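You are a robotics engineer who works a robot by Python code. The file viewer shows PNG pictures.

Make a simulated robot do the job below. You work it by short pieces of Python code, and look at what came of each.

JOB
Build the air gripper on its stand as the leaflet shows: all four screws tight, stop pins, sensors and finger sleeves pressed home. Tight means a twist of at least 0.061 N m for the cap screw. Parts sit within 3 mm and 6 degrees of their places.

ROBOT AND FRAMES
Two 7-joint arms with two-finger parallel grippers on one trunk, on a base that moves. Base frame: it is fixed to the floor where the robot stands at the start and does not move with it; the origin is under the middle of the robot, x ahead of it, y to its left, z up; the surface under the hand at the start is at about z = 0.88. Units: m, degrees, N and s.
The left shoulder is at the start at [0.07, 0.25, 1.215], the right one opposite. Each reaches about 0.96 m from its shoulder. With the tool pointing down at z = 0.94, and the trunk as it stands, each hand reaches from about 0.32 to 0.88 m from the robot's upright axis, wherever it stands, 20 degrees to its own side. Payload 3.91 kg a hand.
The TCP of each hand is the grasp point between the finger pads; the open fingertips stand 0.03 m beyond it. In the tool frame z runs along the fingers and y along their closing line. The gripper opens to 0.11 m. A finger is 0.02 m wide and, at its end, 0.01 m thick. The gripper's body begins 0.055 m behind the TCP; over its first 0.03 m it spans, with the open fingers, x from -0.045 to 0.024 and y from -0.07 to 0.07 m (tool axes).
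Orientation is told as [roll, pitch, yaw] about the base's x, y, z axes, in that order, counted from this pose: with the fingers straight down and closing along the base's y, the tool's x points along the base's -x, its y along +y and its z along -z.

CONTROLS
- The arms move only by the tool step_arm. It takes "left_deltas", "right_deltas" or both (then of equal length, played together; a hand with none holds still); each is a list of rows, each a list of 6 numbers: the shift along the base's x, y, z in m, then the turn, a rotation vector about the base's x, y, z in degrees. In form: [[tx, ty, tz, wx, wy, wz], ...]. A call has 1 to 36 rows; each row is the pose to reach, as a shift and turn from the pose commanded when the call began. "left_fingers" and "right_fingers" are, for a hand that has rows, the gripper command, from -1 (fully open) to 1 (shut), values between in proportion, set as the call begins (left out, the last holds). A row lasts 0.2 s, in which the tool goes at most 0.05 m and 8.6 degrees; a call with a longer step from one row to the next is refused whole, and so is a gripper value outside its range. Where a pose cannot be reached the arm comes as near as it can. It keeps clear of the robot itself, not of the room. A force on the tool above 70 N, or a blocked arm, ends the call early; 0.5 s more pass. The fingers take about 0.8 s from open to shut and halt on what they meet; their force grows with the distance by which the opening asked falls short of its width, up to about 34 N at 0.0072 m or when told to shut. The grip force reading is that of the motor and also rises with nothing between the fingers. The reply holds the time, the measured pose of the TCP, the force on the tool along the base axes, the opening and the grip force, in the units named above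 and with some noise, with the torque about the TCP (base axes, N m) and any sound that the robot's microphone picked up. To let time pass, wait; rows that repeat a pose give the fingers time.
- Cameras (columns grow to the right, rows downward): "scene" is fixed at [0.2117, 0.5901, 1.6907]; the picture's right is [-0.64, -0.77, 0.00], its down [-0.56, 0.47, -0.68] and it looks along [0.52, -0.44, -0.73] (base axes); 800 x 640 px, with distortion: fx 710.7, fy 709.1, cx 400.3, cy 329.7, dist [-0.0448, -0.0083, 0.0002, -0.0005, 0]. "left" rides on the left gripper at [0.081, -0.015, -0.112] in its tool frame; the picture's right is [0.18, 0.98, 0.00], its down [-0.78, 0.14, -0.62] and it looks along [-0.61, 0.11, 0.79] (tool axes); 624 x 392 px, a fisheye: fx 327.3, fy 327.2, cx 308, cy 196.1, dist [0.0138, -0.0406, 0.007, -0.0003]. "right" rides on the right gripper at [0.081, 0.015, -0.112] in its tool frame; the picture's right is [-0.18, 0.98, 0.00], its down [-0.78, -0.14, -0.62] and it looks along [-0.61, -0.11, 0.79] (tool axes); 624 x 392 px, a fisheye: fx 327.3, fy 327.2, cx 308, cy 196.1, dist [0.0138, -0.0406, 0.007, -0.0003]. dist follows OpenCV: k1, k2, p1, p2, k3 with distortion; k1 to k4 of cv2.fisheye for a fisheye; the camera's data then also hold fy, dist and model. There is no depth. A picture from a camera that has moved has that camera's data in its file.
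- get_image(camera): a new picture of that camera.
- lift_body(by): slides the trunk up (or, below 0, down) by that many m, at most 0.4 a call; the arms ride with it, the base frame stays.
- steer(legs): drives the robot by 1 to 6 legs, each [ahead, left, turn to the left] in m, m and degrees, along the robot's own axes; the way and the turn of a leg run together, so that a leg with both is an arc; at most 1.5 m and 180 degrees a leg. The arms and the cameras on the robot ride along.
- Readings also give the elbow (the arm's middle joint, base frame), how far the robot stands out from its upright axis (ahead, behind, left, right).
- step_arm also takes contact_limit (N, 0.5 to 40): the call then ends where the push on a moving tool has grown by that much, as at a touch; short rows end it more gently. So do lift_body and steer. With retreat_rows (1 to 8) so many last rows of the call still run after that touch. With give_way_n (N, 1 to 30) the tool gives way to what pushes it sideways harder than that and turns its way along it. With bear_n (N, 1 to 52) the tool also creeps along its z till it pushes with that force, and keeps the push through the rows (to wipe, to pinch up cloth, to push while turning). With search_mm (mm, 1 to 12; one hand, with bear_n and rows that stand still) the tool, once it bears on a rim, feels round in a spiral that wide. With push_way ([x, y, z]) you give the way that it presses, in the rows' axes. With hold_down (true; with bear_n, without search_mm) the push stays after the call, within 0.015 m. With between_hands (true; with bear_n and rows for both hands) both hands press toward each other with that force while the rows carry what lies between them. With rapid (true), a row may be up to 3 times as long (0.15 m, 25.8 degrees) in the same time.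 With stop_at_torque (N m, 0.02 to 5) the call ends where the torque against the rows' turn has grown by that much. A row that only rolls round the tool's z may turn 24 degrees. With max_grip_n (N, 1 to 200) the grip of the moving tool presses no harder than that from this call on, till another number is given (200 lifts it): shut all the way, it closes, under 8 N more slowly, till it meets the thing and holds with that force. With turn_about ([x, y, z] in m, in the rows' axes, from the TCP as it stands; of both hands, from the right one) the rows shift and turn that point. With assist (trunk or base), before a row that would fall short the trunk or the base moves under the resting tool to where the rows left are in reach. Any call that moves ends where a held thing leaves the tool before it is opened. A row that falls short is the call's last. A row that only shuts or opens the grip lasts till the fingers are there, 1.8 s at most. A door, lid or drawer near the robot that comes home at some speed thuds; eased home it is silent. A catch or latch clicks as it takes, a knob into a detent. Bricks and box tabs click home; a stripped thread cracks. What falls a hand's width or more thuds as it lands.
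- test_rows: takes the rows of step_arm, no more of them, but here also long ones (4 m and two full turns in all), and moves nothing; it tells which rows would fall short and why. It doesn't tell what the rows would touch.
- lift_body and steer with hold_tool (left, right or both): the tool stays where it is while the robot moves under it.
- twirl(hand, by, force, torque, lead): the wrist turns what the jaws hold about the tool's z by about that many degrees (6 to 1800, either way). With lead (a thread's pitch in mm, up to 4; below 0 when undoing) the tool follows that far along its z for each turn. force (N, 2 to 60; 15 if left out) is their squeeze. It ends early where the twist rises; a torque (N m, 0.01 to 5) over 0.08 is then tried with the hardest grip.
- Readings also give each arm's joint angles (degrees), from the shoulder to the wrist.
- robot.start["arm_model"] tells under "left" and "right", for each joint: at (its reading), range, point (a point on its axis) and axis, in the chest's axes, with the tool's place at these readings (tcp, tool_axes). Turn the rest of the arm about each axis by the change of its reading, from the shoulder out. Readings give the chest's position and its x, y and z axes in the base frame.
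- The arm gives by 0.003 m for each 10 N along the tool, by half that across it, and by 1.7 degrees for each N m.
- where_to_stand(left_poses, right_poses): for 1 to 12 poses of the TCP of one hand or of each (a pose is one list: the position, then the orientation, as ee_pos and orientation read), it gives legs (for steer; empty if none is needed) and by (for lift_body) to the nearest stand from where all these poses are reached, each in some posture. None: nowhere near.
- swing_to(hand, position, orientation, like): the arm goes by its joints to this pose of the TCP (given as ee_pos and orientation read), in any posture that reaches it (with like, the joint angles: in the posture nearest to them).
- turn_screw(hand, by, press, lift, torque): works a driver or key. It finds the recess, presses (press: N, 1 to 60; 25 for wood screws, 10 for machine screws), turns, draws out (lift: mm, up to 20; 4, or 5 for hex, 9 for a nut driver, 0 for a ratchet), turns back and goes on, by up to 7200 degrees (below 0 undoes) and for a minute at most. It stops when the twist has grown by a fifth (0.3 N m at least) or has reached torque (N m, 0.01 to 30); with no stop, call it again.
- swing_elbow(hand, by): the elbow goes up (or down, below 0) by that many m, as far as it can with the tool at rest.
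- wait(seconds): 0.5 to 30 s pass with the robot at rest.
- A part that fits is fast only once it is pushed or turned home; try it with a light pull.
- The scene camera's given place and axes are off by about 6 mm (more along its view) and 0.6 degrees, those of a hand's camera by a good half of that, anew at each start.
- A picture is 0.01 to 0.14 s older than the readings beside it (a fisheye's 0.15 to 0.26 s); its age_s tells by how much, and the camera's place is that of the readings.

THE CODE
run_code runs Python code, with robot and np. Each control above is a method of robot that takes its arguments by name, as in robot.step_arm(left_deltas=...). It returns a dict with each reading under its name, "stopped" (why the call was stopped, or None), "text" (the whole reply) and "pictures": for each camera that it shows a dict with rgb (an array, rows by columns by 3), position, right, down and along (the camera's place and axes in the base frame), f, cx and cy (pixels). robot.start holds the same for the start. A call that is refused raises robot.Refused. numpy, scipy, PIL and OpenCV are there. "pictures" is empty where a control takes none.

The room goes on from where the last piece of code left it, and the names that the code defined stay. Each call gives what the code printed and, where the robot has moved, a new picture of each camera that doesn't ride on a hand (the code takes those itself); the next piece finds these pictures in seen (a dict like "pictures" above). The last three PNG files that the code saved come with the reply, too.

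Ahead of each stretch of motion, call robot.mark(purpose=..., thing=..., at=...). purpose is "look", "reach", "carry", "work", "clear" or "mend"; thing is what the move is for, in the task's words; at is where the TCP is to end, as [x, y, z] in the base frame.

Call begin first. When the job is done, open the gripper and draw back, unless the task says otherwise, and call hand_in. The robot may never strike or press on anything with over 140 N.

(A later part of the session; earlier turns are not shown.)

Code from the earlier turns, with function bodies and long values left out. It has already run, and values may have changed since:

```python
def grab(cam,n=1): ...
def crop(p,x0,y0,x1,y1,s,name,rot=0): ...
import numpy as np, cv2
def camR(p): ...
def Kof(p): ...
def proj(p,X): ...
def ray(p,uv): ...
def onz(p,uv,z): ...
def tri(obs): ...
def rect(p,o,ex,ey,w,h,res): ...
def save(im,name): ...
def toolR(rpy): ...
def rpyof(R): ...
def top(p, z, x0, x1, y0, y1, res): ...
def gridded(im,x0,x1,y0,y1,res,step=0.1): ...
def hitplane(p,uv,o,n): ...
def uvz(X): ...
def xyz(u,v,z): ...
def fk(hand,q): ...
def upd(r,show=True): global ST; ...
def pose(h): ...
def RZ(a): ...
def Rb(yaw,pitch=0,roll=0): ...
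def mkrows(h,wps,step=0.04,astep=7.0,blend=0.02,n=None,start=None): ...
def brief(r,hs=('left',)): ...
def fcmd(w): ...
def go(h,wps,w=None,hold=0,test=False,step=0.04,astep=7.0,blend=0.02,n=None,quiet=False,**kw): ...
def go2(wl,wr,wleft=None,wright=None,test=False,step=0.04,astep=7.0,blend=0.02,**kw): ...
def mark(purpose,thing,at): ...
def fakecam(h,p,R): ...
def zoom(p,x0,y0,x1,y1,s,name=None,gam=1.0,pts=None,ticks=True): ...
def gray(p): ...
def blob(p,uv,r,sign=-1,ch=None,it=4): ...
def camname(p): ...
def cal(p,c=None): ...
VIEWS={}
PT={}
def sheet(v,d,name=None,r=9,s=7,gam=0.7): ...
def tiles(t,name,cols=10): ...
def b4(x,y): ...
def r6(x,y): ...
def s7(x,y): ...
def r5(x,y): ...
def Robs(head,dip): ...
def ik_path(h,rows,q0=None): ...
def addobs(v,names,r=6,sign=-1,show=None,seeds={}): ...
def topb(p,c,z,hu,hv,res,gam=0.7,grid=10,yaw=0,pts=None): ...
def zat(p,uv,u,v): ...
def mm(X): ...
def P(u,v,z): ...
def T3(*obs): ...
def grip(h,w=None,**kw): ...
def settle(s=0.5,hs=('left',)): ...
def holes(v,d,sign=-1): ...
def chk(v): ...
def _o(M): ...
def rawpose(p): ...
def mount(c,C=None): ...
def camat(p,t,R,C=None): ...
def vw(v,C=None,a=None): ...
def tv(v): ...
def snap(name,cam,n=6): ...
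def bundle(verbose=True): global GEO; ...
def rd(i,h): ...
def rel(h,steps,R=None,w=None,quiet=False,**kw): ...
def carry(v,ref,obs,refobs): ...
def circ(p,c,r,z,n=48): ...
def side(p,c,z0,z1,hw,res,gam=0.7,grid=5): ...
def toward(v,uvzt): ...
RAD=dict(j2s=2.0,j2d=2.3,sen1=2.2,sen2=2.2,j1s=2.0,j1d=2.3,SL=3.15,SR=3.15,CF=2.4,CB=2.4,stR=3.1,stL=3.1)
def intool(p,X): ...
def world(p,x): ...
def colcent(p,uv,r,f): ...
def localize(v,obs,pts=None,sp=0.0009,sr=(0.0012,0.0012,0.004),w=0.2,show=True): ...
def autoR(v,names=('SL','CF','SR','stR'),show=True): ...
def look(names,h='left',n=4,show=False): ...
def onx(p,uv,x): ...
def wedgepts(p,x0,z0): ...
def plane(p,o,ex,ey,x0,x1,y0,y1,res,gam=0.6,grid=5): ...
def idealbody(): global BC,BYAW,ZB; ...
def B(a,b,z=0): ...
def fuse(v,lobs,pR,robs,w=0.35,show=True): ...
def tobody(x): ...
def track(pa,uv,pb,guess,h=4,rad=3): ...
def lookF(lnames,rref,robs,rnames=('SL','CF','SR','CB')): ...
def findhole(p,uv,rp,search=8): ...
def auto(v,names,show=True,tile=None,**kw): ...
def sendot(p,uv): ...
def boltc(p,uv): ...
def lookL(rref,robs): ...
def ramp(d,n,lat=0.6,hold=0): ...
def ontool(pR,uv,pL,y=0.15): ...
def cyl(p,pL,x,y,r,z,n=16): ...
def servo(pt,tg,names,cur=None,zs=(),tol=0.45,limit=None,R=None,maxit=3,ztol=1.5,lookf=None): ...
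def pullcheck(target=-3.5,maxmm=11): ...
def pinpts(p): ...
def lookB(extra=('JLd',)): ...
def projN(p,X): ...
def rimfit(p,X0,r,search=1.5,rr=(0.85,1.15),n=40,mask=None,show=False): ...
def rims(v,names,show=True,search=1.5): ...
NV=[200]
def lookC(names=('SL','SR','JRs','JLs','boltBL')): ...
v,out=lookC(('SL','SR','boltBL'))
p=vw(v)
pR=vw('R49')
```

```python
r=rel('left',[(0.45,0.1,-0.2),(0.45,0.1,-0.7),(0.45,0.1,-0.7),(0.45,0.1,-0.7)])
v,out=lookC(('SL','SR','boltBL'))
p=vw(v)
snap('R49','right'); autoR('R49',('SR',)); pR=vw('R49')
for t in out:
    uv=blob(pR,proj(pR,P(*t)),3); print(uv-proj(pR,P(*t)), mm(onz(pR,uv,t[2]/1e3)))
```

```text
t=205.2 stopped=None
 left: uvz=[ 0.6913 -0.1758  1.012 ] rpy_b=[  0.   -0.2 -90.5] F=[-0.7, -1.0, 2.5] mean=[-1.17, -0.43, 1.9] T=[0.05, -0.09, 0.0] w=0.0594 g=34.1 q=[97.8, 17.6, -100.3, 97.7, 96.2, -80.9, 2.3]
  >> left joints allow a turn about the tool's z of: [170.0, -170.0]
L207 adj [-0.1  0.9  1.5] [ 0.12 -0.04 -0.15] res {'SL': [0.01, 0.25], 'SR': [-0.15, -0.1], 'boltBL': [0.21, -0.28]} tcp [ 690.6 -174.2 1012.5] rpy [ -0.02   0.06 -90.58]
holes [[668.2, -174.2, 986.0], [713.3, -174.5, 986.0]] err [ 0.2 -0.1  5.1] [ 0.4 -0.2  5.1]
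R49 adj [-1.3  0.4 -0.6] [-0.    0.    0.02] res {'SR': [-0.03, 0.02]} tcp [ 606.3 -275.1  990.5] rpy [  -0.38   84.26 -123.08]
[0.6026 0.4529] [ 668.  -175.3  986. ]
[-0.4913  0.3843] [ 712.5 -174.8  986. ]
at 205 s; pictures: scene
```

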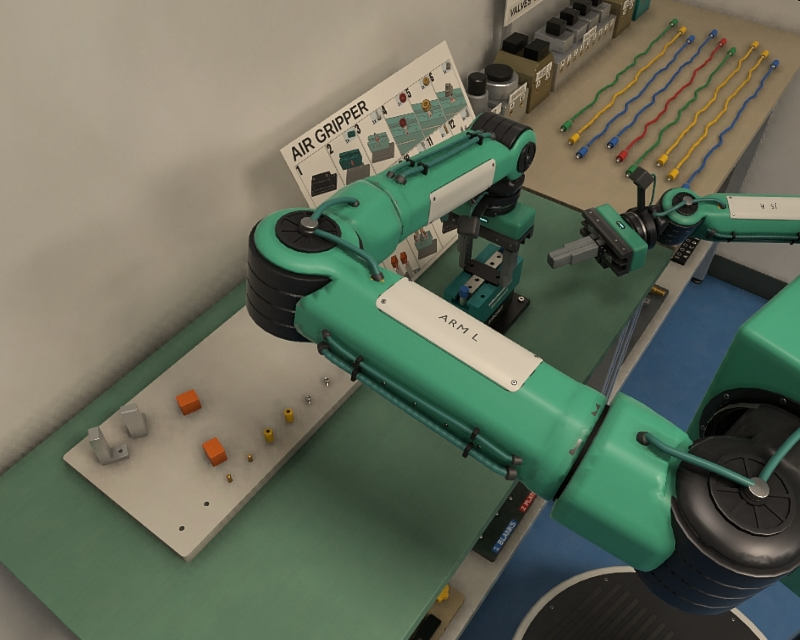

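```python
t=[]
for n,p in [(n,vw(n)) for n in VIEWS if n.startswith('L')]:
    row=[]
    for v_ in(118,80,42,4):
        X=P(794,v_,905); uv=proj(p,X); d=np.linalg.norm(X-p['position'])
        if (X-p['position'])@p['along']>0 and 20<uv[0]<604 and 15<uv[1]<230 and d<0.26: row.append((v_,np.round(uv).tolist(),round(d*1e3)))
    if row: print(n,np.round(mm(p['position'])),row)
```

```text
L4 [ 920.  183. 1056.] [(118, [71.0, 89.0], 207), (80, [81.0, 145.0], 221), (42, [93.0, 192.0], 241)]
L5 [ 921.  184. 1056.] [(118, [71.0, 91.0], 208), (80, [81.0, 146.0], 223), (42, [93.0, 193.0], 243)]
L6 [ 921.  183. 1057.] [(118, [72.0, 89.0], 209), (80, [82.0, 145.0], 223), (42, [93.0, 192.0], 243)]
L10 [ 762.  141. 1091.] [(118, [255.0, 27.0], 190), (80, [190.0, 21.0], 198), (42, [133.0, 20.0], 213), (4, [84.0, 22.0], 233)]
L11 [ 761.  141. 1064.] [(118, [250.0, 37.0], 164), (80, [176.0, 32.0], 173), (42, [112.0, 31.0], 190), (4, [62.0, 35.0], 212)]
L30 [ 895.  120. 1075.] [(118, [187.0, 111.0], 198), (80, [235.0, 149.0], 202), (42, [280.0, 185.0], 213), (4, [320.0, 216.0], 230)]
L110 [ 896.  119. 1051.] [(118, [172.0, 132.0], 178), (80, [227.0, 174.0], 182), (42, [277.0, 211.0], 194)]
L111 [ 896.  119. 1051.] [(118, [172.0, 132.0], 178), (80, [227.0, 174.0], 182), (42, [278.0, 212.0], 194)]
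at 205 s; pictures: none, as the robot has not moved
```

```python
t=[]
for n in('L10','L11','L4','L30','L110'):
    p=vw(n)
    for v_ in(118,80,42,4):
        uv=proj(p,P(794,v_,903)); x,y=int(round(uv[0])),int(round(uv[1]))
        im=np.zeros((44,44,3),np.uint8)
        y0=max(0,y-22); sub=p['rgb'][y0:y+22,x-22:x+22]; im[44-sub.shape[0]:,:sub.shape[1]]=sub
        import cv2
        im=cv2.resize(((im/255.)**0.8*255).astype(np.uint8),None,fx=6,fy=6,interpolation=cv2.INTER_CUBIC)
        cv2.putText(im,'%s %d (%d,%d)'%(n,v_,x,y),(3,14),0,0.45,(255,255,0),1)
        t.append(im)
tiles(t,'a.png',cols=4)
import glob; print(sorted(glob.glob('*.png'))[:80])
```

```text
['a.png', 'b.png', 'c.png', 'cov.png', 'cov2.png', 'left0.png', 'right0.png', 'scene0.png']
at 205 s; pictures: a.png
```

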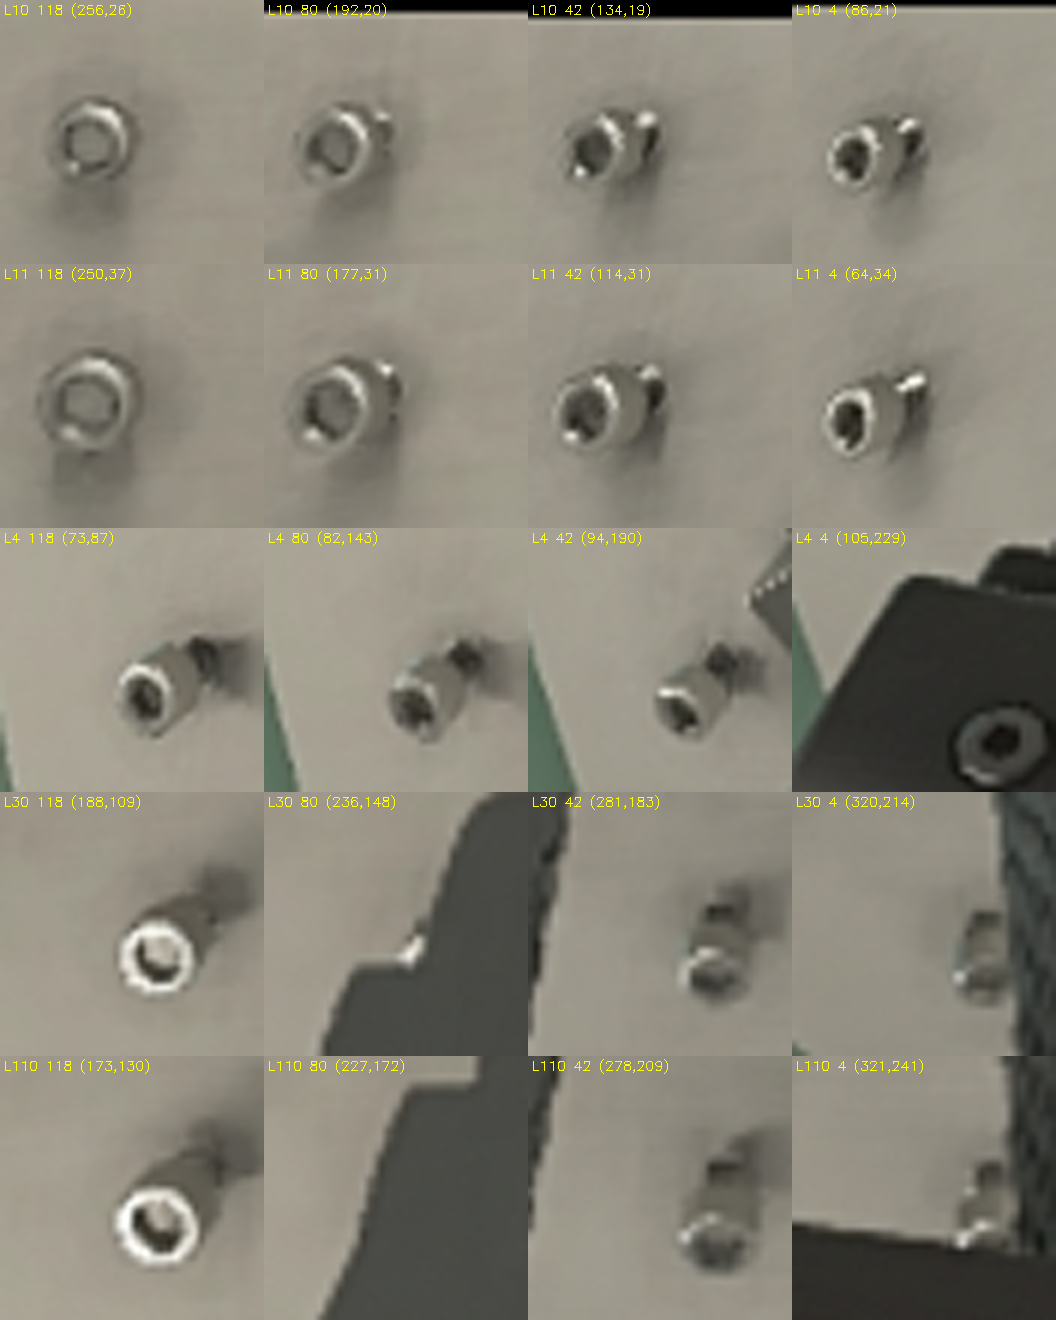

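```python
S={'sc1':[('L10',(248.6,27.4)),('L11',(242.25,37.9)),('L4',(74.75,93.25)),('L30',(191.75,114.1)),('L110',(176.75,135.6))],
'sc2':[('L10',(180.75,22.6)),('L11',(165.4,32.9)),('L4',(84.4,150.6))],
'sc3':[('L10',(122.4,22.1)),('L11',(101.25,33.25)),('L4',(96.75,198.4)),('L30',(289.25,191.4)),('L110',(286.9,218.1))],
'sc4':[('L10',(73.6,24.9)),('L11',(51.1,38.1)),('L30',(329.1,223.75))]}
for k,o in S.items():
    X,res=T3(*o); print(k,X,res); PT[k]=P(*X)
for n in('R0','R1','R2','R3','R7'):
    print(n,np.round(mm(vw(n)['position'])))
# leaflet plane
o=P(838,-67,883); ex=(P(838,-484,883)-o); ex/=np.linalg.norm(ex); ey=P(986,-67,1137)-o; ey/=np.linalg.norm(ey)
for n,f in(('R1','a.png'),('R2','b.png')):
    save(plane(vw(n),o,ex,ey,0,420,0,200,0.3,gam=0.7,grid=1000),f)
```

```text
sc1 [794.7 114.4 904.6] [[0.5, -0.3], [0.1, -0.1], [-1.5, 0.9], [0.4, -0.9], [1.0, -0.8]]
sc2 [795.1  74.3 904. ] [[0.9, -0.5], [0.6, 0.1], [0.3, 1.3]]
sc3 [794.9  34.7 904.9] [[0.4, -0.9], [0.6, -0.1], [-0.9, 2.0], [0.1, -0.9], [0.4, -1.1]]
sc4 [795.   -4.2 906.9] [[0.1, -0.1], [-0.3, 0.1], [-0.1, -0.2]]
R0 [ 486. -101. 1255.]
R1 [ 646. -141. 1255.]
R2 [ 734. -303. 1130.]
R3 [ 564. -366. 1085.]
R7 [ 563. -368. 1086.]
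at 205 s; pictures: a.png, b.png
```

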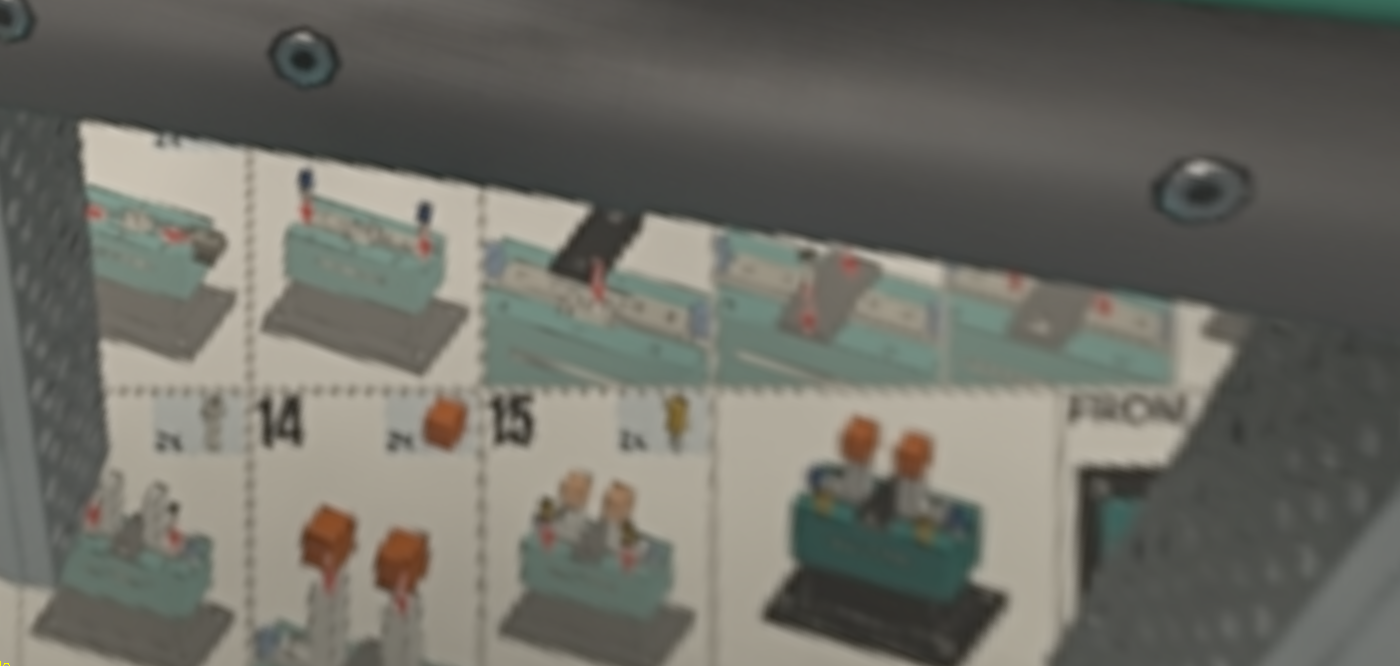

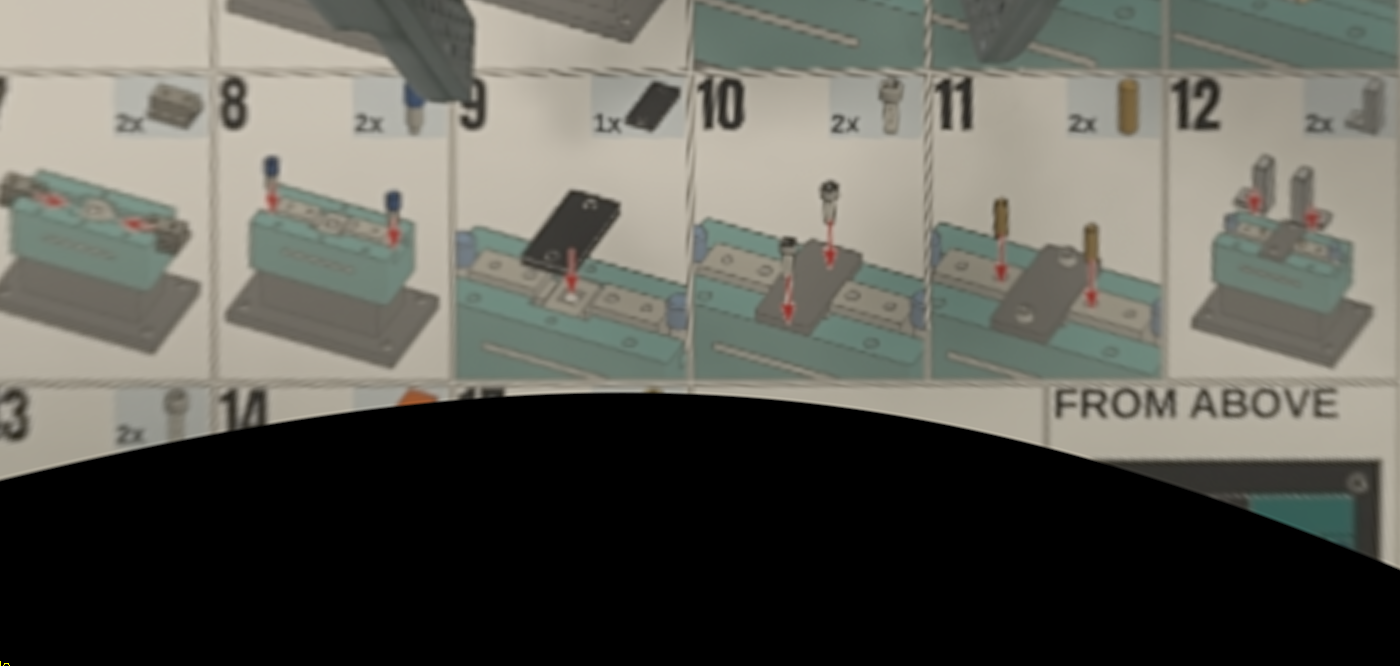

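```python
mark('clear','cover plate',P(690.5,-174.2,1040))
r=rel('left',[(0,0,0.4),(0,0,0.6),(0,0,3),(0,0,20)],w=0.069,quiet=True)
mark('reach','cap screw',P(794.9,-5.5,950))
r=go('left',[(P(693,-168,1048),None),(P(780,-25,1030),Rb(-90)),(P(794.9,-5.5,990),Rb(-90)),(P(794.9,-5.5,950),Rb(-90))],w=0.02,hold=3)
snap('L50','left'); snap('R50','right')
p=vw('L50')
zoom(p,230,0,390,200,6,'a.png',gam=0.7,pts=[proj(p,PT[k]) for k in('sc4','sc3','sc2')])
zoom(vw('R50'),270,45,390,115,10,'b.png',gam=0.5)
```

```text
t=209.7 stopped=None
 left: uvz=[ 0.7941 -0.005   0.9505] rpy_b=[ -0.4   0.2 -90. ] F=[0.0, 0.1, 0.1] mean=[0.09, 0.04, 0.11] T=[0.02, -0.01, 0.04] w=0.0193 g=0.1 q=[93.5, 37.9, -104.7, 96.5, 91.4, -77.3, -18.1]
  >> left joints allow a turn about the tool's z of: [150.0, -190.0]
at 210 s; pictures: scene, a.png, b.png
```

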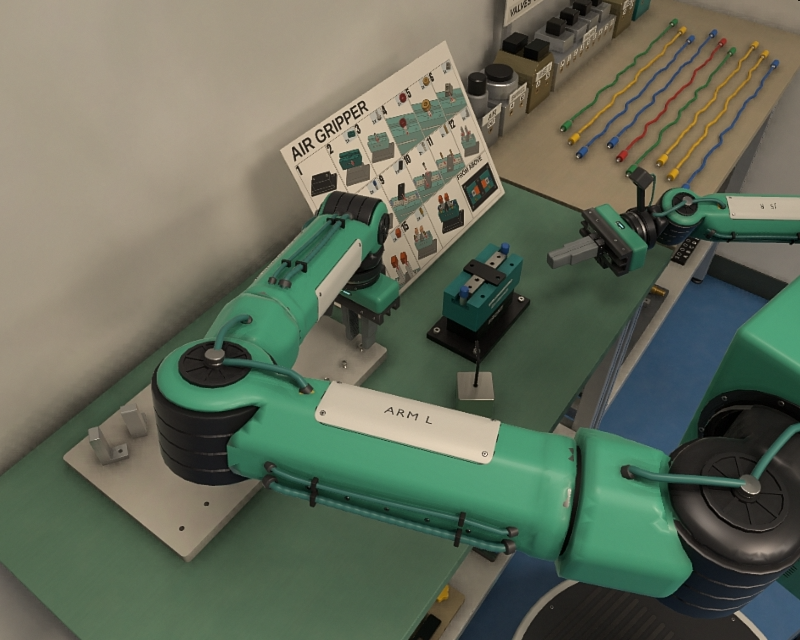

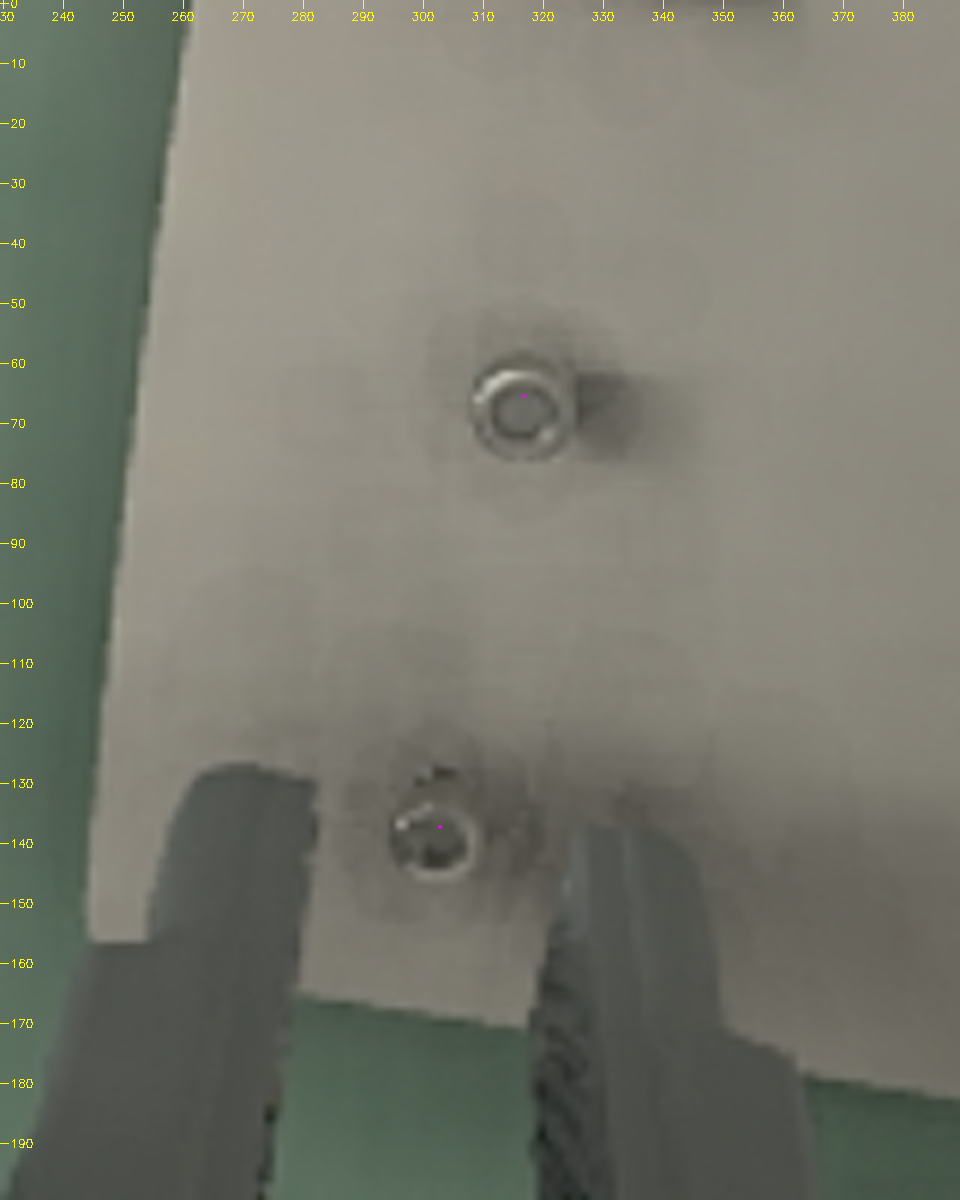

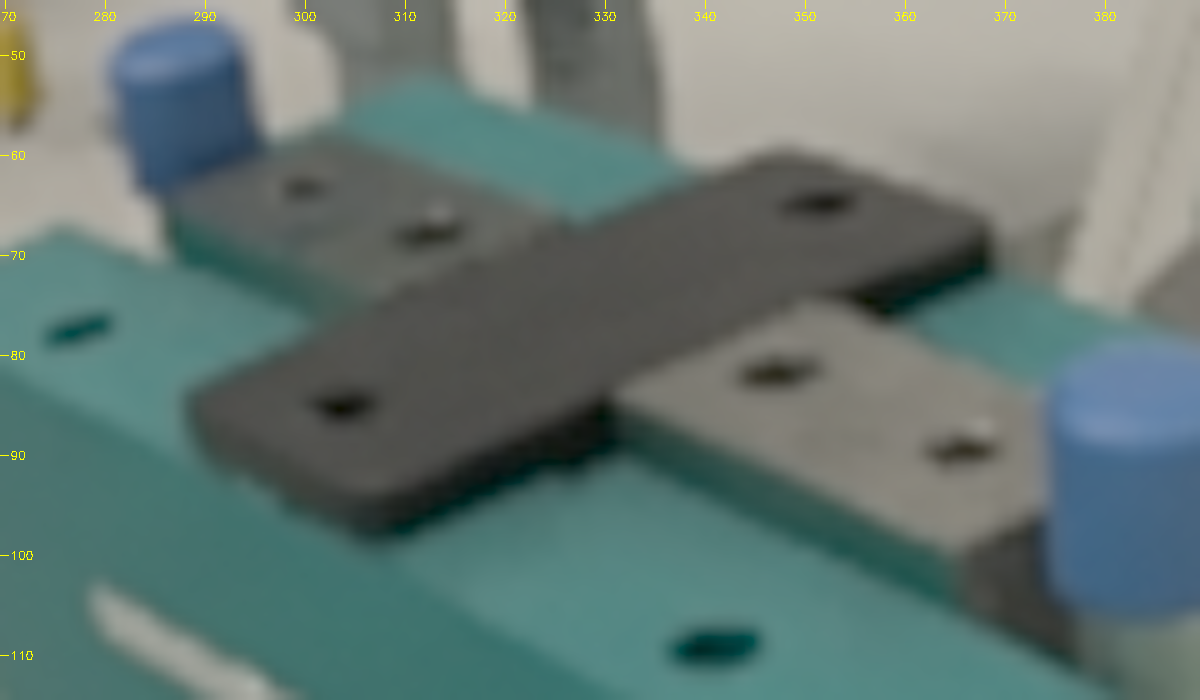

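```python
p=vw('L50')
u4=rimfit(p,onz(p,(301.7,139.7),0.905),4.0,search=0.8); u3=rimfit(p,onz(p,(316.5,67.7),0.905),4.0,search=0.8)
print(u4,u3)
for z in(903,904,905,906,907,908): 
    a=mm(onz(p,u4[0],z/1e3)); b=mm(onz(p,u3[0],z/1e3)); print(z,a,b,np.linalg.norm(a-b).round(2),intool(p,P(*a)))
print(T3(*(S['sc4']+[('L50',u4[0])]))); print(T3(*(S['sc3']+[('L50',u3[0])])))
zoom(p,280,115,325,155,20,'a.png',gam=0.7,pts=[u4[0]])
zoom(p,295,48,340,88,20,'b.png',gam=0.7,pts=[u3[0]])
```

```text
(array([301.9847, 139.977 ]), array([794.9775,  -6.8385, 905.    ]), np.float64(4.122969548078389)) (array([316.6231,  68.9394]), array([795.1765,  32.9935, 905.    ]), np.float64(4.095743940671436))
903 [795.1  -7.9 903. ] [795.3  32.4 903. ] 40.3 [-3.43  0.91 46.71]
904 [795.   -7.4 904. ] [795.2  32.7 904. ] 40.1 [-2.93  0.8  45.71]
905 [795.   -6.9 905. ] [795.1  33.  905. ] 39.9 [-2.43  0.8  44.71]
906 [794.9  -6.3 906. ] [795.1  33.3 906. ] 39.6 [-1.82  0.69 43.71]
907 [794.8  -5.8 907. ] [795.   33.6 907. ] 39.4 [-1.32  0.59 42.71]
908 [794.7  -5.3 908. ] [794.9  33.8 908. ] 39.1 [-0.82  0.48 41.72]
(array([794.9,  -5. , 906.5]), [[-0.3, -0.2], [-0.8, -0.1], [0.6, -0.0], [0.5, -1.8]])
(array([794.8,  34.3, 904.6]), [[0.0, -1.0], [0.2, -0.2], [-0.6, 2.2], [0.6, -0.7], [1.0, -0.9], [-0.1, -2.8]])
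at 210 s; pictures: a.png, b.png
```

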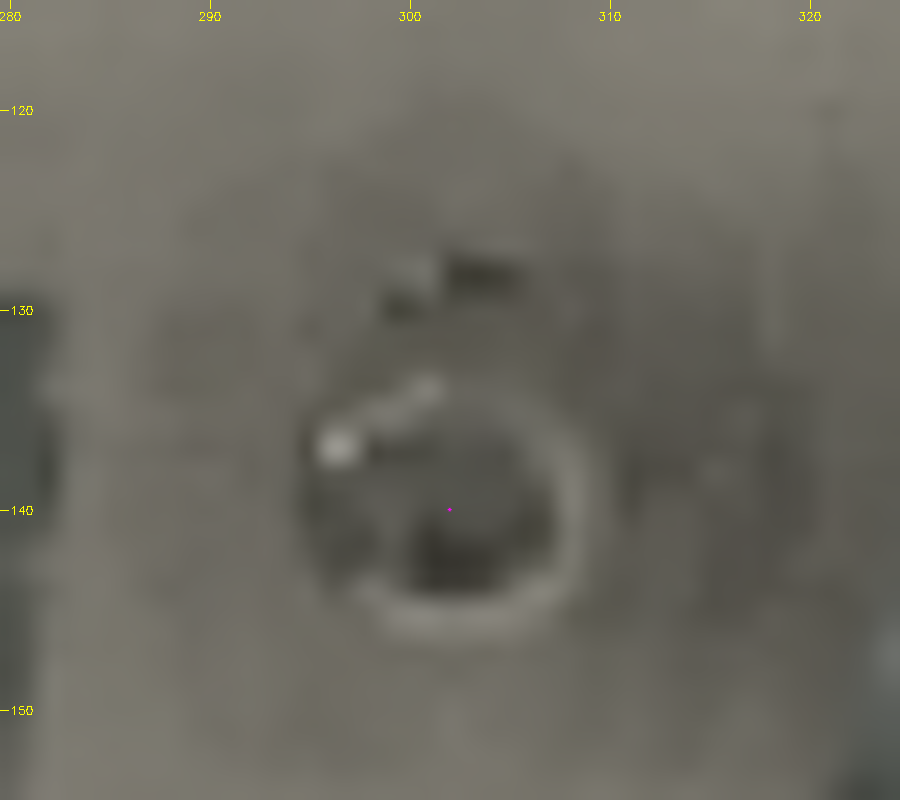

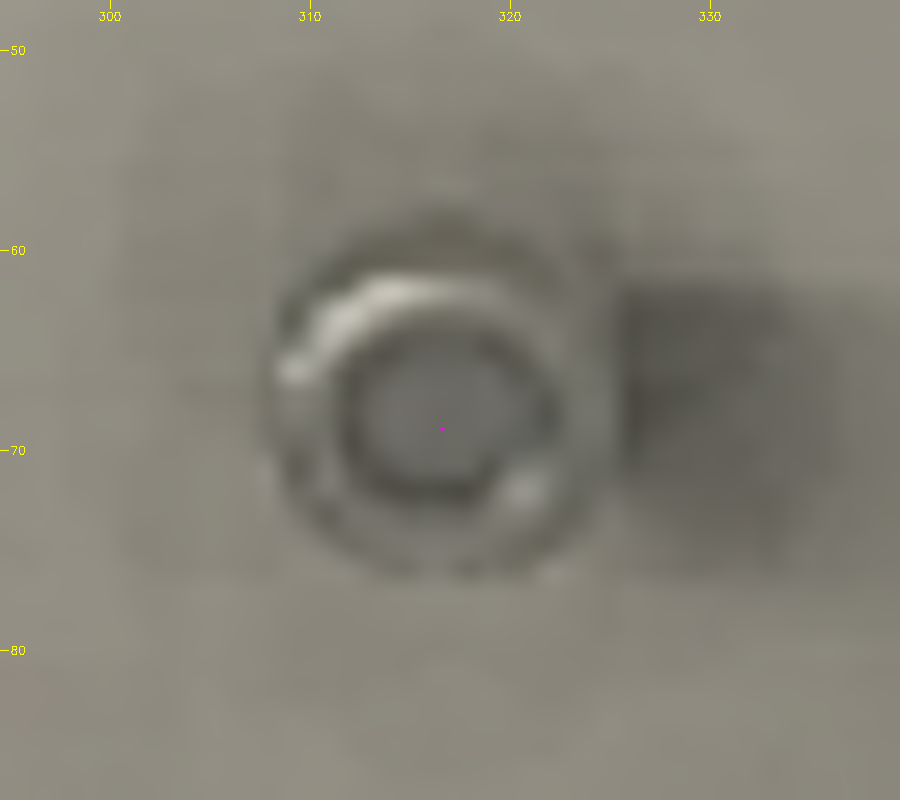

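```python
PT['sc4']=P(795.0,-7.0,904.6); PT['sc3']=P(795.15,32.9,904.6)
localize('L50',{'sc4':u4[0],'sc3':u3[0]})
print(intool(vw('L50'),PT['sc4']))
mark('reach','cap screw',P(795,-7,931.7))
r=rel('left',ramp((0.65,-2.6,-18.0),3,hold=3))
snap('L51','left'); p=vw('L51')
o={k:rimfit(p,PT[k],4.1,search=1.5) for k in('sc4','sc3')}; print(o)
localize('L51',{k:x[0] for k,x in o.items()})
p=vw('L51'); print(intool(p,PT['sc4']))
zoom(p,260,60,350,180,8,'a.png',gam=0.6,pts=[x[0] for x in o.values()])
```

```text
L50 adj [ 0.  -0.  -0.2] [ 0.   -0.    0.02] res {'sc4': [0.01, -0.02], 'sc3': [-0.01, 0.02]} tcp [794.4  -4.6 949.5] rpy [ -0.22   0.15 -90.07]
[-2.5   0.78 44.93]
t=211.0 stopped=None
 left: uvz=[ 0.7955 -0.0095  0.9312] rpy_b=[ -0.3   0.2 -90. ] F=[-0.7, 0.8, -0.1] mean=[-0.09, 0.09, -0.12] T=[0.02, 0.0, 0.02] w=0.0193 g=0.0 q=[91.8, 37.2, -105.0, 95.6, 90.2, -76.1, -18.0]
  >> left joints allow a turn about the tool's z of: [150.0, -190.0]
{'sc4': (array([301.453 , 150.1918]), array([794.6857,  -6.3977, 904.6   ]), np.float64(4.086332285223028)), 'sc3': (array([317.7971,  70.6029]), array([794.7831,  33.6781, 904.6   ]), np.float64(4.030303655128522))}
L51 adj [ 0.4 -0.9 -0.4] [ 0.   -0.   -0.09] res {'sc4': [-0.03, -0.07], 'sc3': [0.03, 0.07]} tcp [795.1  -9.2 930.8] rpy [ -0.33   0.08 -90.13]
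[ 2.13  0.04 26.18]
at 211 s; pictures: scene, a.png
```

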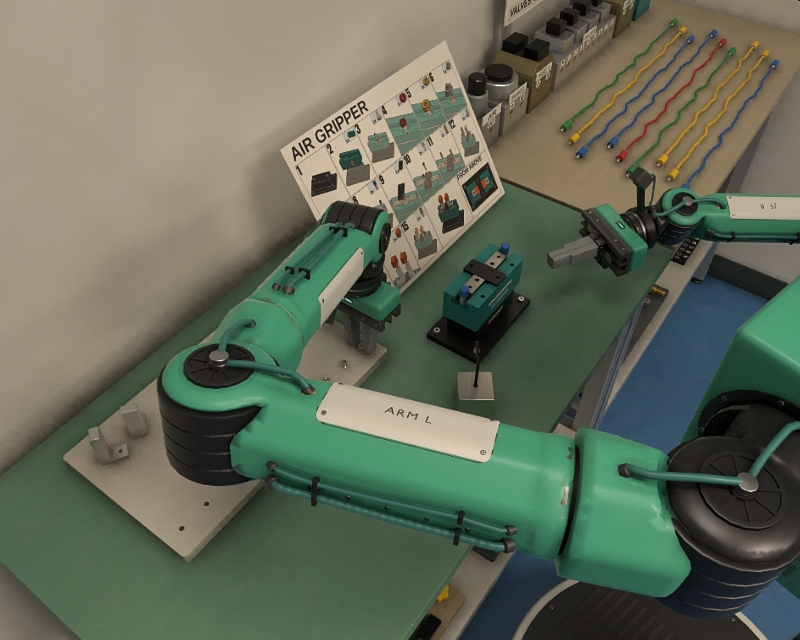

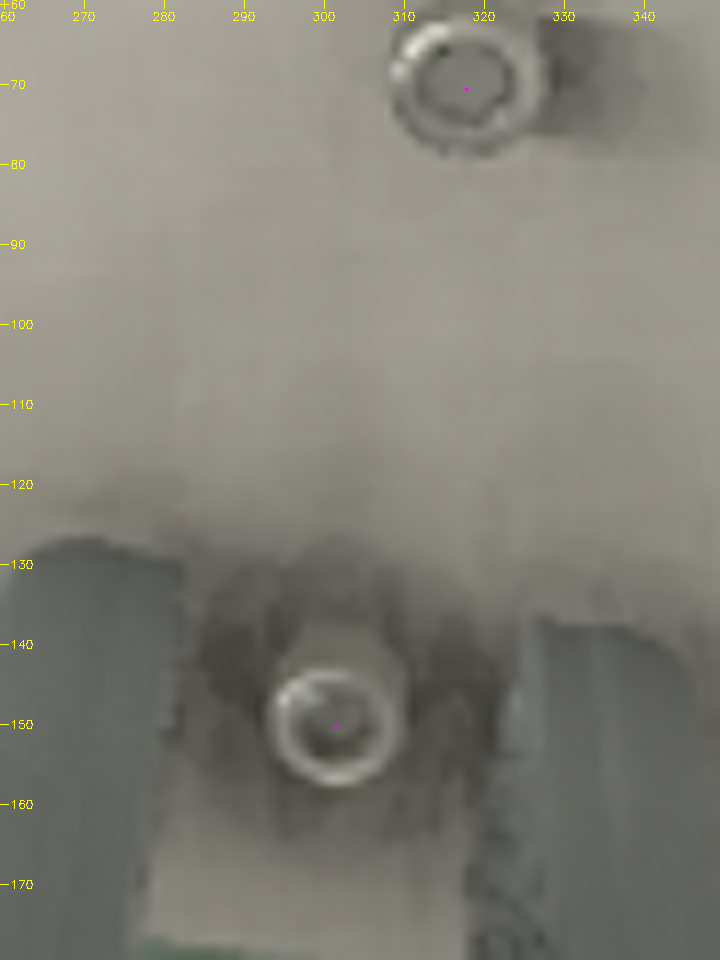

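```python
def lookS(names,show=False):
    NV[0]+=1; v='L%d'%NV[0]; snap(v,'left'); p=vw(v)
    o={k:rimfit(p,PT[k],RAD.get(k,4.1),search=2.0)[0] for k in names}
    localize(v,o); p=vw(v); t=intool(p,PT[names[0]]); print('in tool',t)
    if show: zoom(p,260,60,350,180,8,'a.png',gam=0.6,pts=list(o.values()))
    return v,t
r=rel('left',[(0,1.7,0.6)]*4)
v,t=lookS(('sc4','sc3'))
```

```text
t=211.9 stopped=None
 left: uvz=[ 0.7957 -0.0058  0.9323] rpy_b=[ -0.3   0.2 -90. ] F=[-0.4, 0.0, -0.1] mean=[0.14, -0.1, 0.2] T=[-0.01, -0.01, -0.04] w=0.0193 g=0.0 q=[91.9, 37.5, -105.0, 95.8, 90.1, -76.1, -18.2]
  >> left joints allow a turn about the tool's z of: [150.0, -190.0]
L208 adj [ 0.1 -1.4 -0.9] [ 0.  -0.  -0.2] res {'sc4': [-0.08, -0.14], 'sc3': [0.07, 0.14]} tcp [795.3  -6.5 930.9] rpy [ -0.31   0.04 -90.15]
in tool [-0.5  -0.14 26.26]
at 212 s; pictures: scene
```

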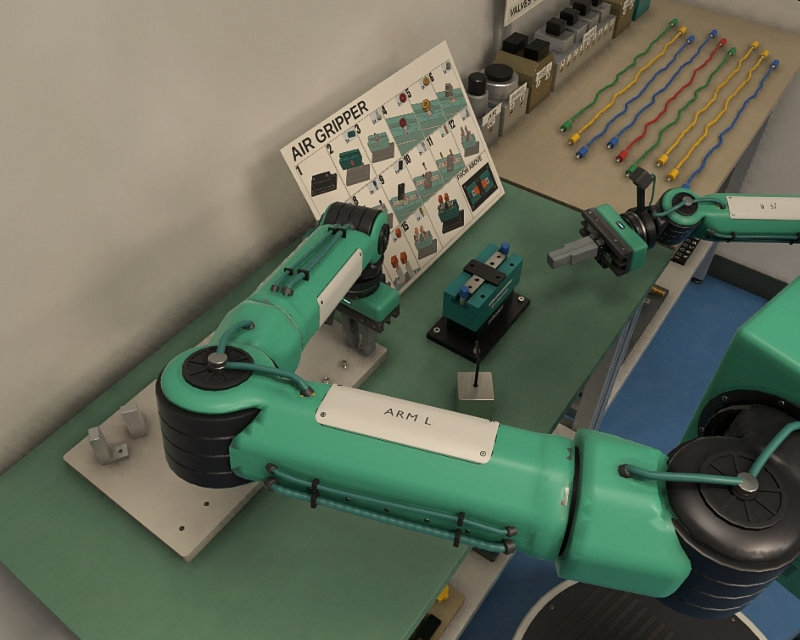

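```python
r=grip('left')
snap('L52','left')
mark('carry','cap screw',P(713.1,-174.4,1028))
c=mm(pose('left')[0])
r=go('left',[(P(c[0],c[1],950),None),(P(c[0],c[1],985),None),(P(770,-70,1062),Rb(-90)),(P(716,-168,1062),Rb(-90)),(P(713.1,-174.4,1058),Rb(-90)),(P(713.1,-174.4,1044),Rb(-90))],hold=3,blend=0.012)
snap('L53','left'); snap('R53','right')
zoom(vw('L53'),200,30,400,220,6,'a.png',gam=0.6)
zoom(vw('R53'),300,5,400,95,11,'b.png',gam=0.6)
```

```text
t=212.5 stopped=None
 left: uvz=[ 0.7954 -0.0061  0.9325] rpy_b=[ -0.4   0.2 -90. ] F=[0.2, -0.5, 0.1] mean=[-0.3, 0.07, 0.2] T=[0.01, 0.0, -0.01] w=0.0072 g=33.5 q=[91.9, 37.5, -105.0, 95.8, 90.1, -76.1, -18.1]
  >> left joints allow a turn about the tool's z of: [150.0, -190.0]
t=215.1 stopped=None
 left: uvz=[ 0.7145 -0.1752  1.0437] rpy_b=[  0.1  -0.3 -90. ] F=[0.8, 0.0, -0.2] mean=[0.45, -0.15, -0.46] T=[0.04, 0.03, 0.02] w=0.0072 g=33.3 q=[99.5, 17.8, -98.3, 94.2, 98.5, -83.7, -1.0]
  >> left joints allow a turn about the tool's z of: [170.0, -200.0]
at 215 s; pictures: scene, a.png, b.png
```

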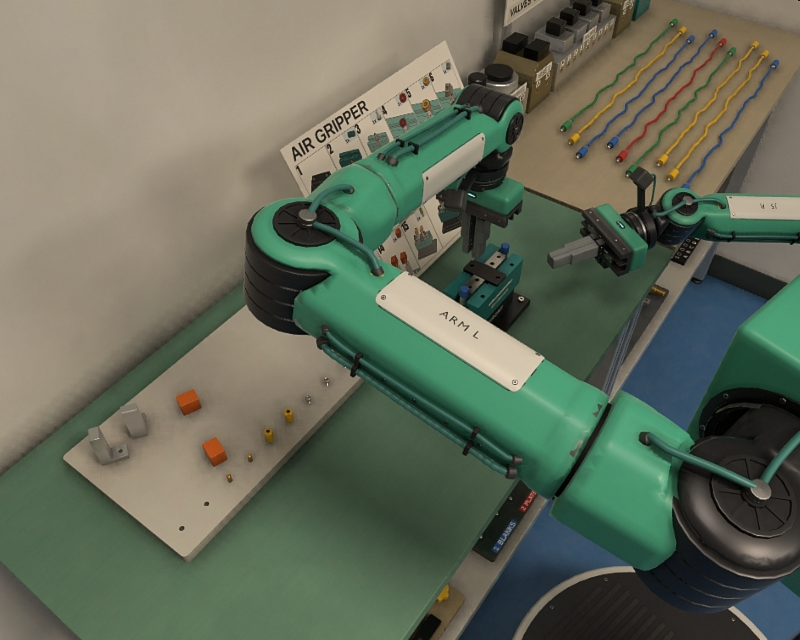

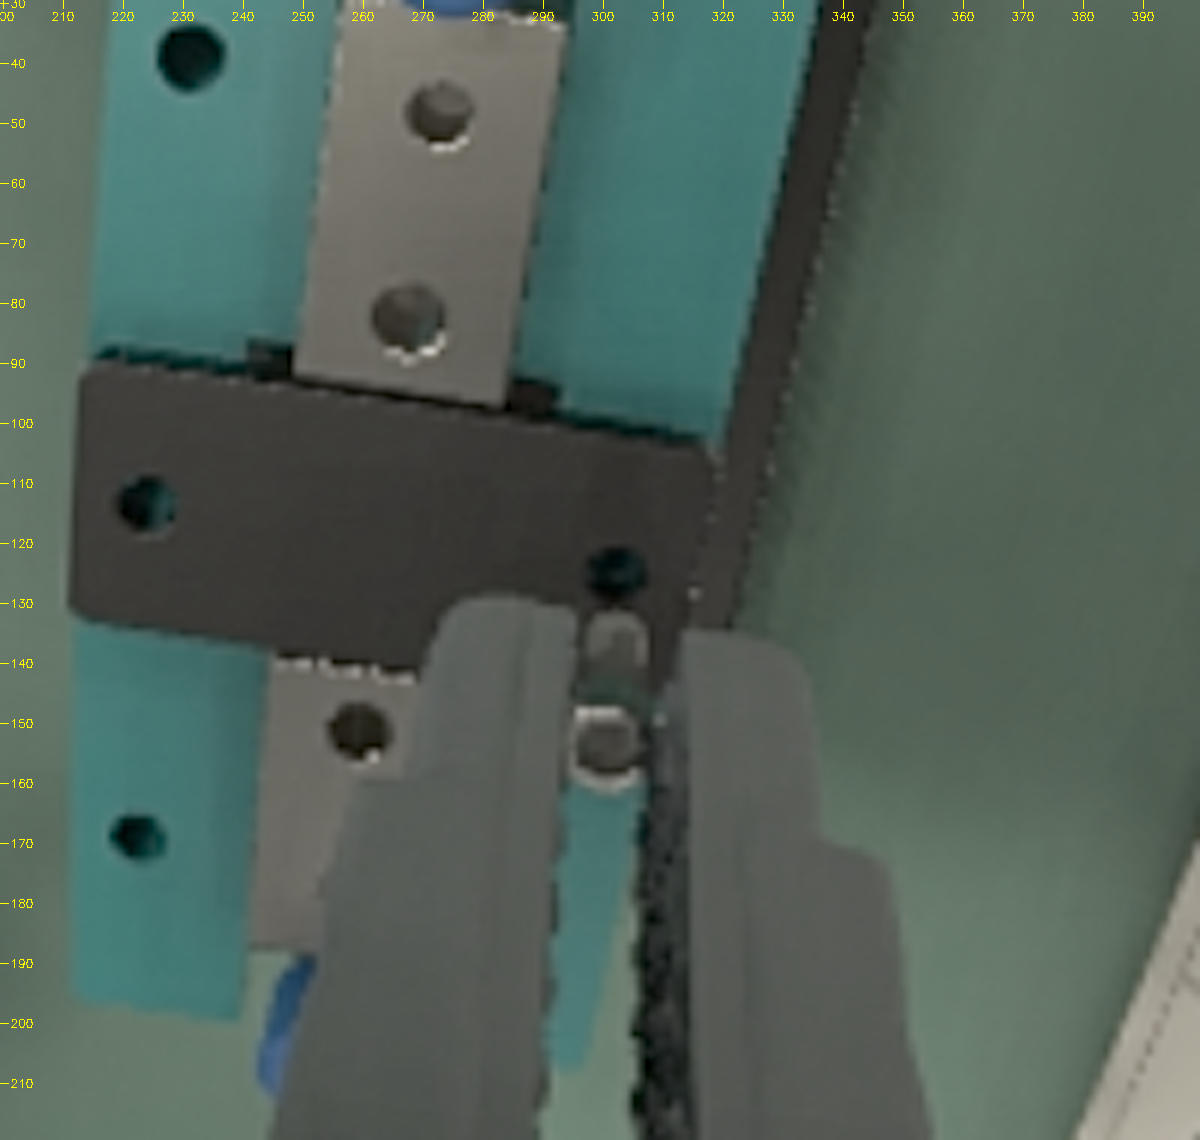

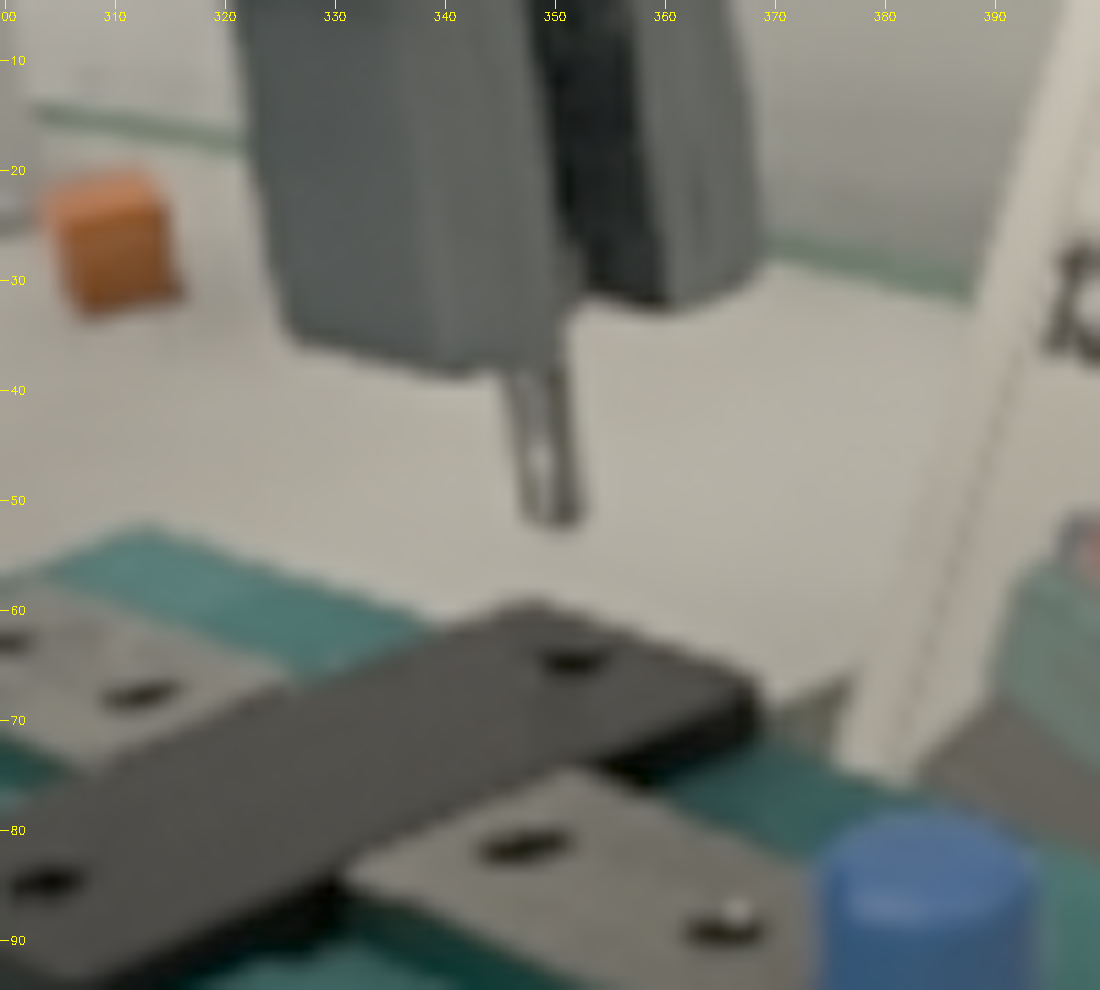

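```python
PT['JLs']=P(*B(0.12,40.9,4.85));PT['JLd']=P(*B(0.14,21.87,4.85));PT['JRs']=P(*B(0.46,-40.86,4.85));PT['JRd']=P(*B(0.46,-21.8,4.85))
PT['cvF']=P(668.2,-174.2,985.9);PT['cvB']=P(713.2,-174.5,985.9); RAD['cvF']=RAD['cvB']=2.8
o=rims('L53',('SL','SR','JLs','JLd','JRd'))
p=vw('L53')
for k in('cvF','cvB'): print(k,rimfit(p,PT[k],2.8))
autoR('R53',('SL','SR')); pR=vw('R53')
for k in('cvF','cvB'):
    uv=blob(pR,proj(pR,PT[k]),3); print(k,uv,uv-proj(pR,PT[k]),T3(('L53',rimfit(p,PT[k],2.8)[0]),('R53',uv)))
X,res=T3(('L53',(302.3,135.4)),('R53',(349.8,51.3))); print(X,res,intool(p,P(*X)))
print(ontool(pR,(349.8,51.3),p),ontool(pR,(348.2,39),p))
hd=rimfit(p,P(*world(p,(-0.5,0,26.5))),4.0,search=1); print(hd,intool(p,P(*hd[1])))
zoom(p,285,115,320,170,20,'a.png',gam=0.6,pts=[hd[0],(302.3,135.4)]+[proj(p,P(*world(p,(0,0.15,z)))) for z in(26.5,31.5,47.5)])
```

```text
L53 adj [-0.9  0.1  0.8] [-0.01  0.01 -0.24] res {'SL': [0.14, 0.01], 'SR': [-0.18, -0.03], 'JLs': [-0.15, -0.02], 'JLd': [0.06, -0.07], 'JRd': [0.08, 0.13]} tcp [ 712.9 -174.3 1043.7] rpy [  0.    -0.12 -90.05]
cvF (array([224.0644, 113.6608]), array([ 668.4141, -174.2754,  985.9   ]), np.float64(2.8262786623708154))
cvB (array([302.3458, 125.2578]), array([ 713.1927, -174.4509,  985.9   ]), np.float64(2.813716202675029))
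R53 adj [ 0.1 -0.3 -0.5] [ 0.01  0.   -0.08] res {'SL': [0.08, -0.14], 'SR': [-0.06, 0.12]} tcp [ 606.2 -274.8  991. ] rpy [  -1.31   84.04 -124.07]
cvF [303.7975  84.8002] [-0.0052  0.3269] (array([ 668.2, -174.3,  985.7]), [[-0.2, -0.1], [0.2, -0.0]])
cvB [351.5674  64.8439] [-0.0791  0.5064] (array([ 713.1, -174.6,  985.5]), [[-0.1, -0.1], [0.1, -0.1]])
[ 713.2 -174.7  997.2] [[-0.4, -0.4], [0.3, -0.2]] [-0.33  0.32 46.47]
[-0.1941  0.15   46.5812] [-0.3269  0.15   36.3498]
(array([120.9999, -52.8121]), array([1.7963, 1.0181, 1.    ]), np.float64(4.036211367449536)) [ 176.83 -711.26 1042.29]
at 215 s; pictures: a.png
```

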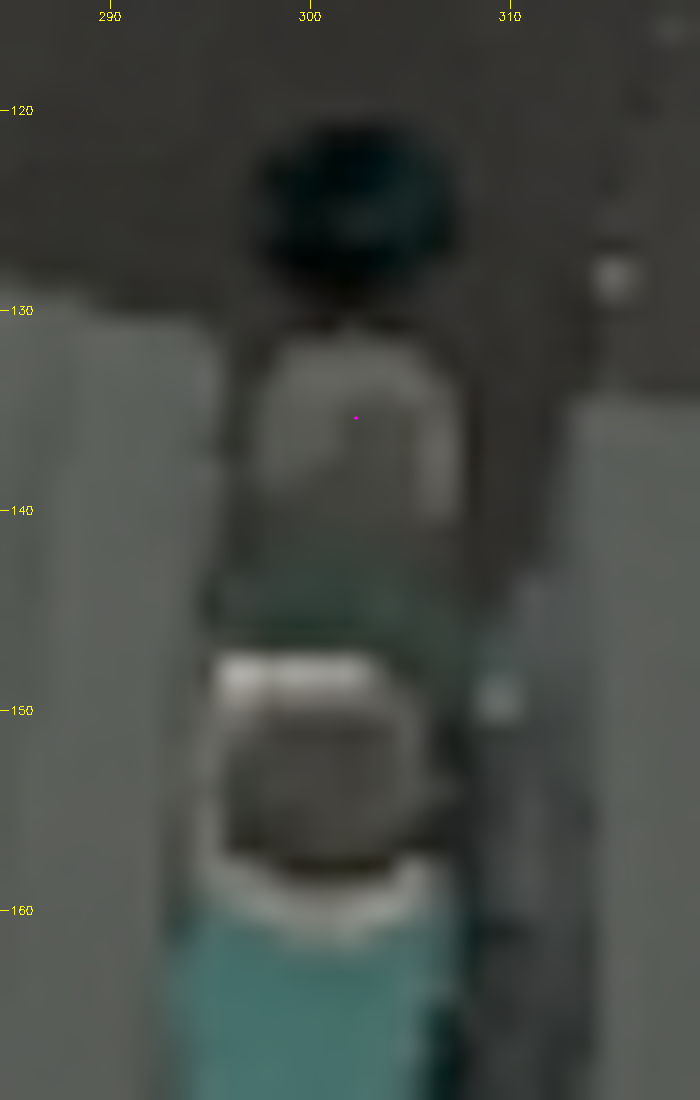

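```python
def lookT(tip,names,tg=None):
    NV[0]+=1; v='L%d'%NV[0]; snap(v,'left'); rims(v,names); p=vw(v)
    X=mm(world(p,tip)); 
    print('tip',X, '' if tg is None else 'to go %s'%np.round(np.array(tg)-X,2))
    return v,X
tip=np.array([-0.3,0.25,46.5]); tgB=(713.05,-174.4,985.8)
r=rel('left',ramp((-0.15,0.3,-9.6),3,hold=3))
v,X=lookT(tip,('SL','SR','JLs','JLd','JRd','cvF'),tgB)
```

```text
t=216.4 stopped=None
 left: uvz=[ 0.7132 -0.1757  1.0328] rpy_b=[  0.1  -0.3 -90. ] F=[-1.3, 0.9, 0.3] mean=[0.24, -0.06, 0.07] T=[0.0, 0.02, 0.04] w=0.0072 g=33.9 q=[98.7, 17.8, -98.7, 94.3, 97.7, -83.1, -0.8]
  >> left joints allow a turn about the tool's z of: [170.0, -200.0]
L209 adj [-0.3  0.7  1.1] [ 0.01 -0.   -0.1 ] res {'SL': [0.11, 0.03], 'SR': [-0.13, -0.27], 'JLs': [-0.12, -0.22], 'JLd': [-0.0, 0.14], 'JRd': [0.33, 0.38], 'cvF': [-0.13, -0.03]} tcp [ 712.7 -174.4 1033.9] rpy [ -0.05  -0.22 -90.04]
tip [ 712.9 -174.8  987.4] to go [ 0.15  0.4  -1.6 ]
at 216 s; pictures: scene
```

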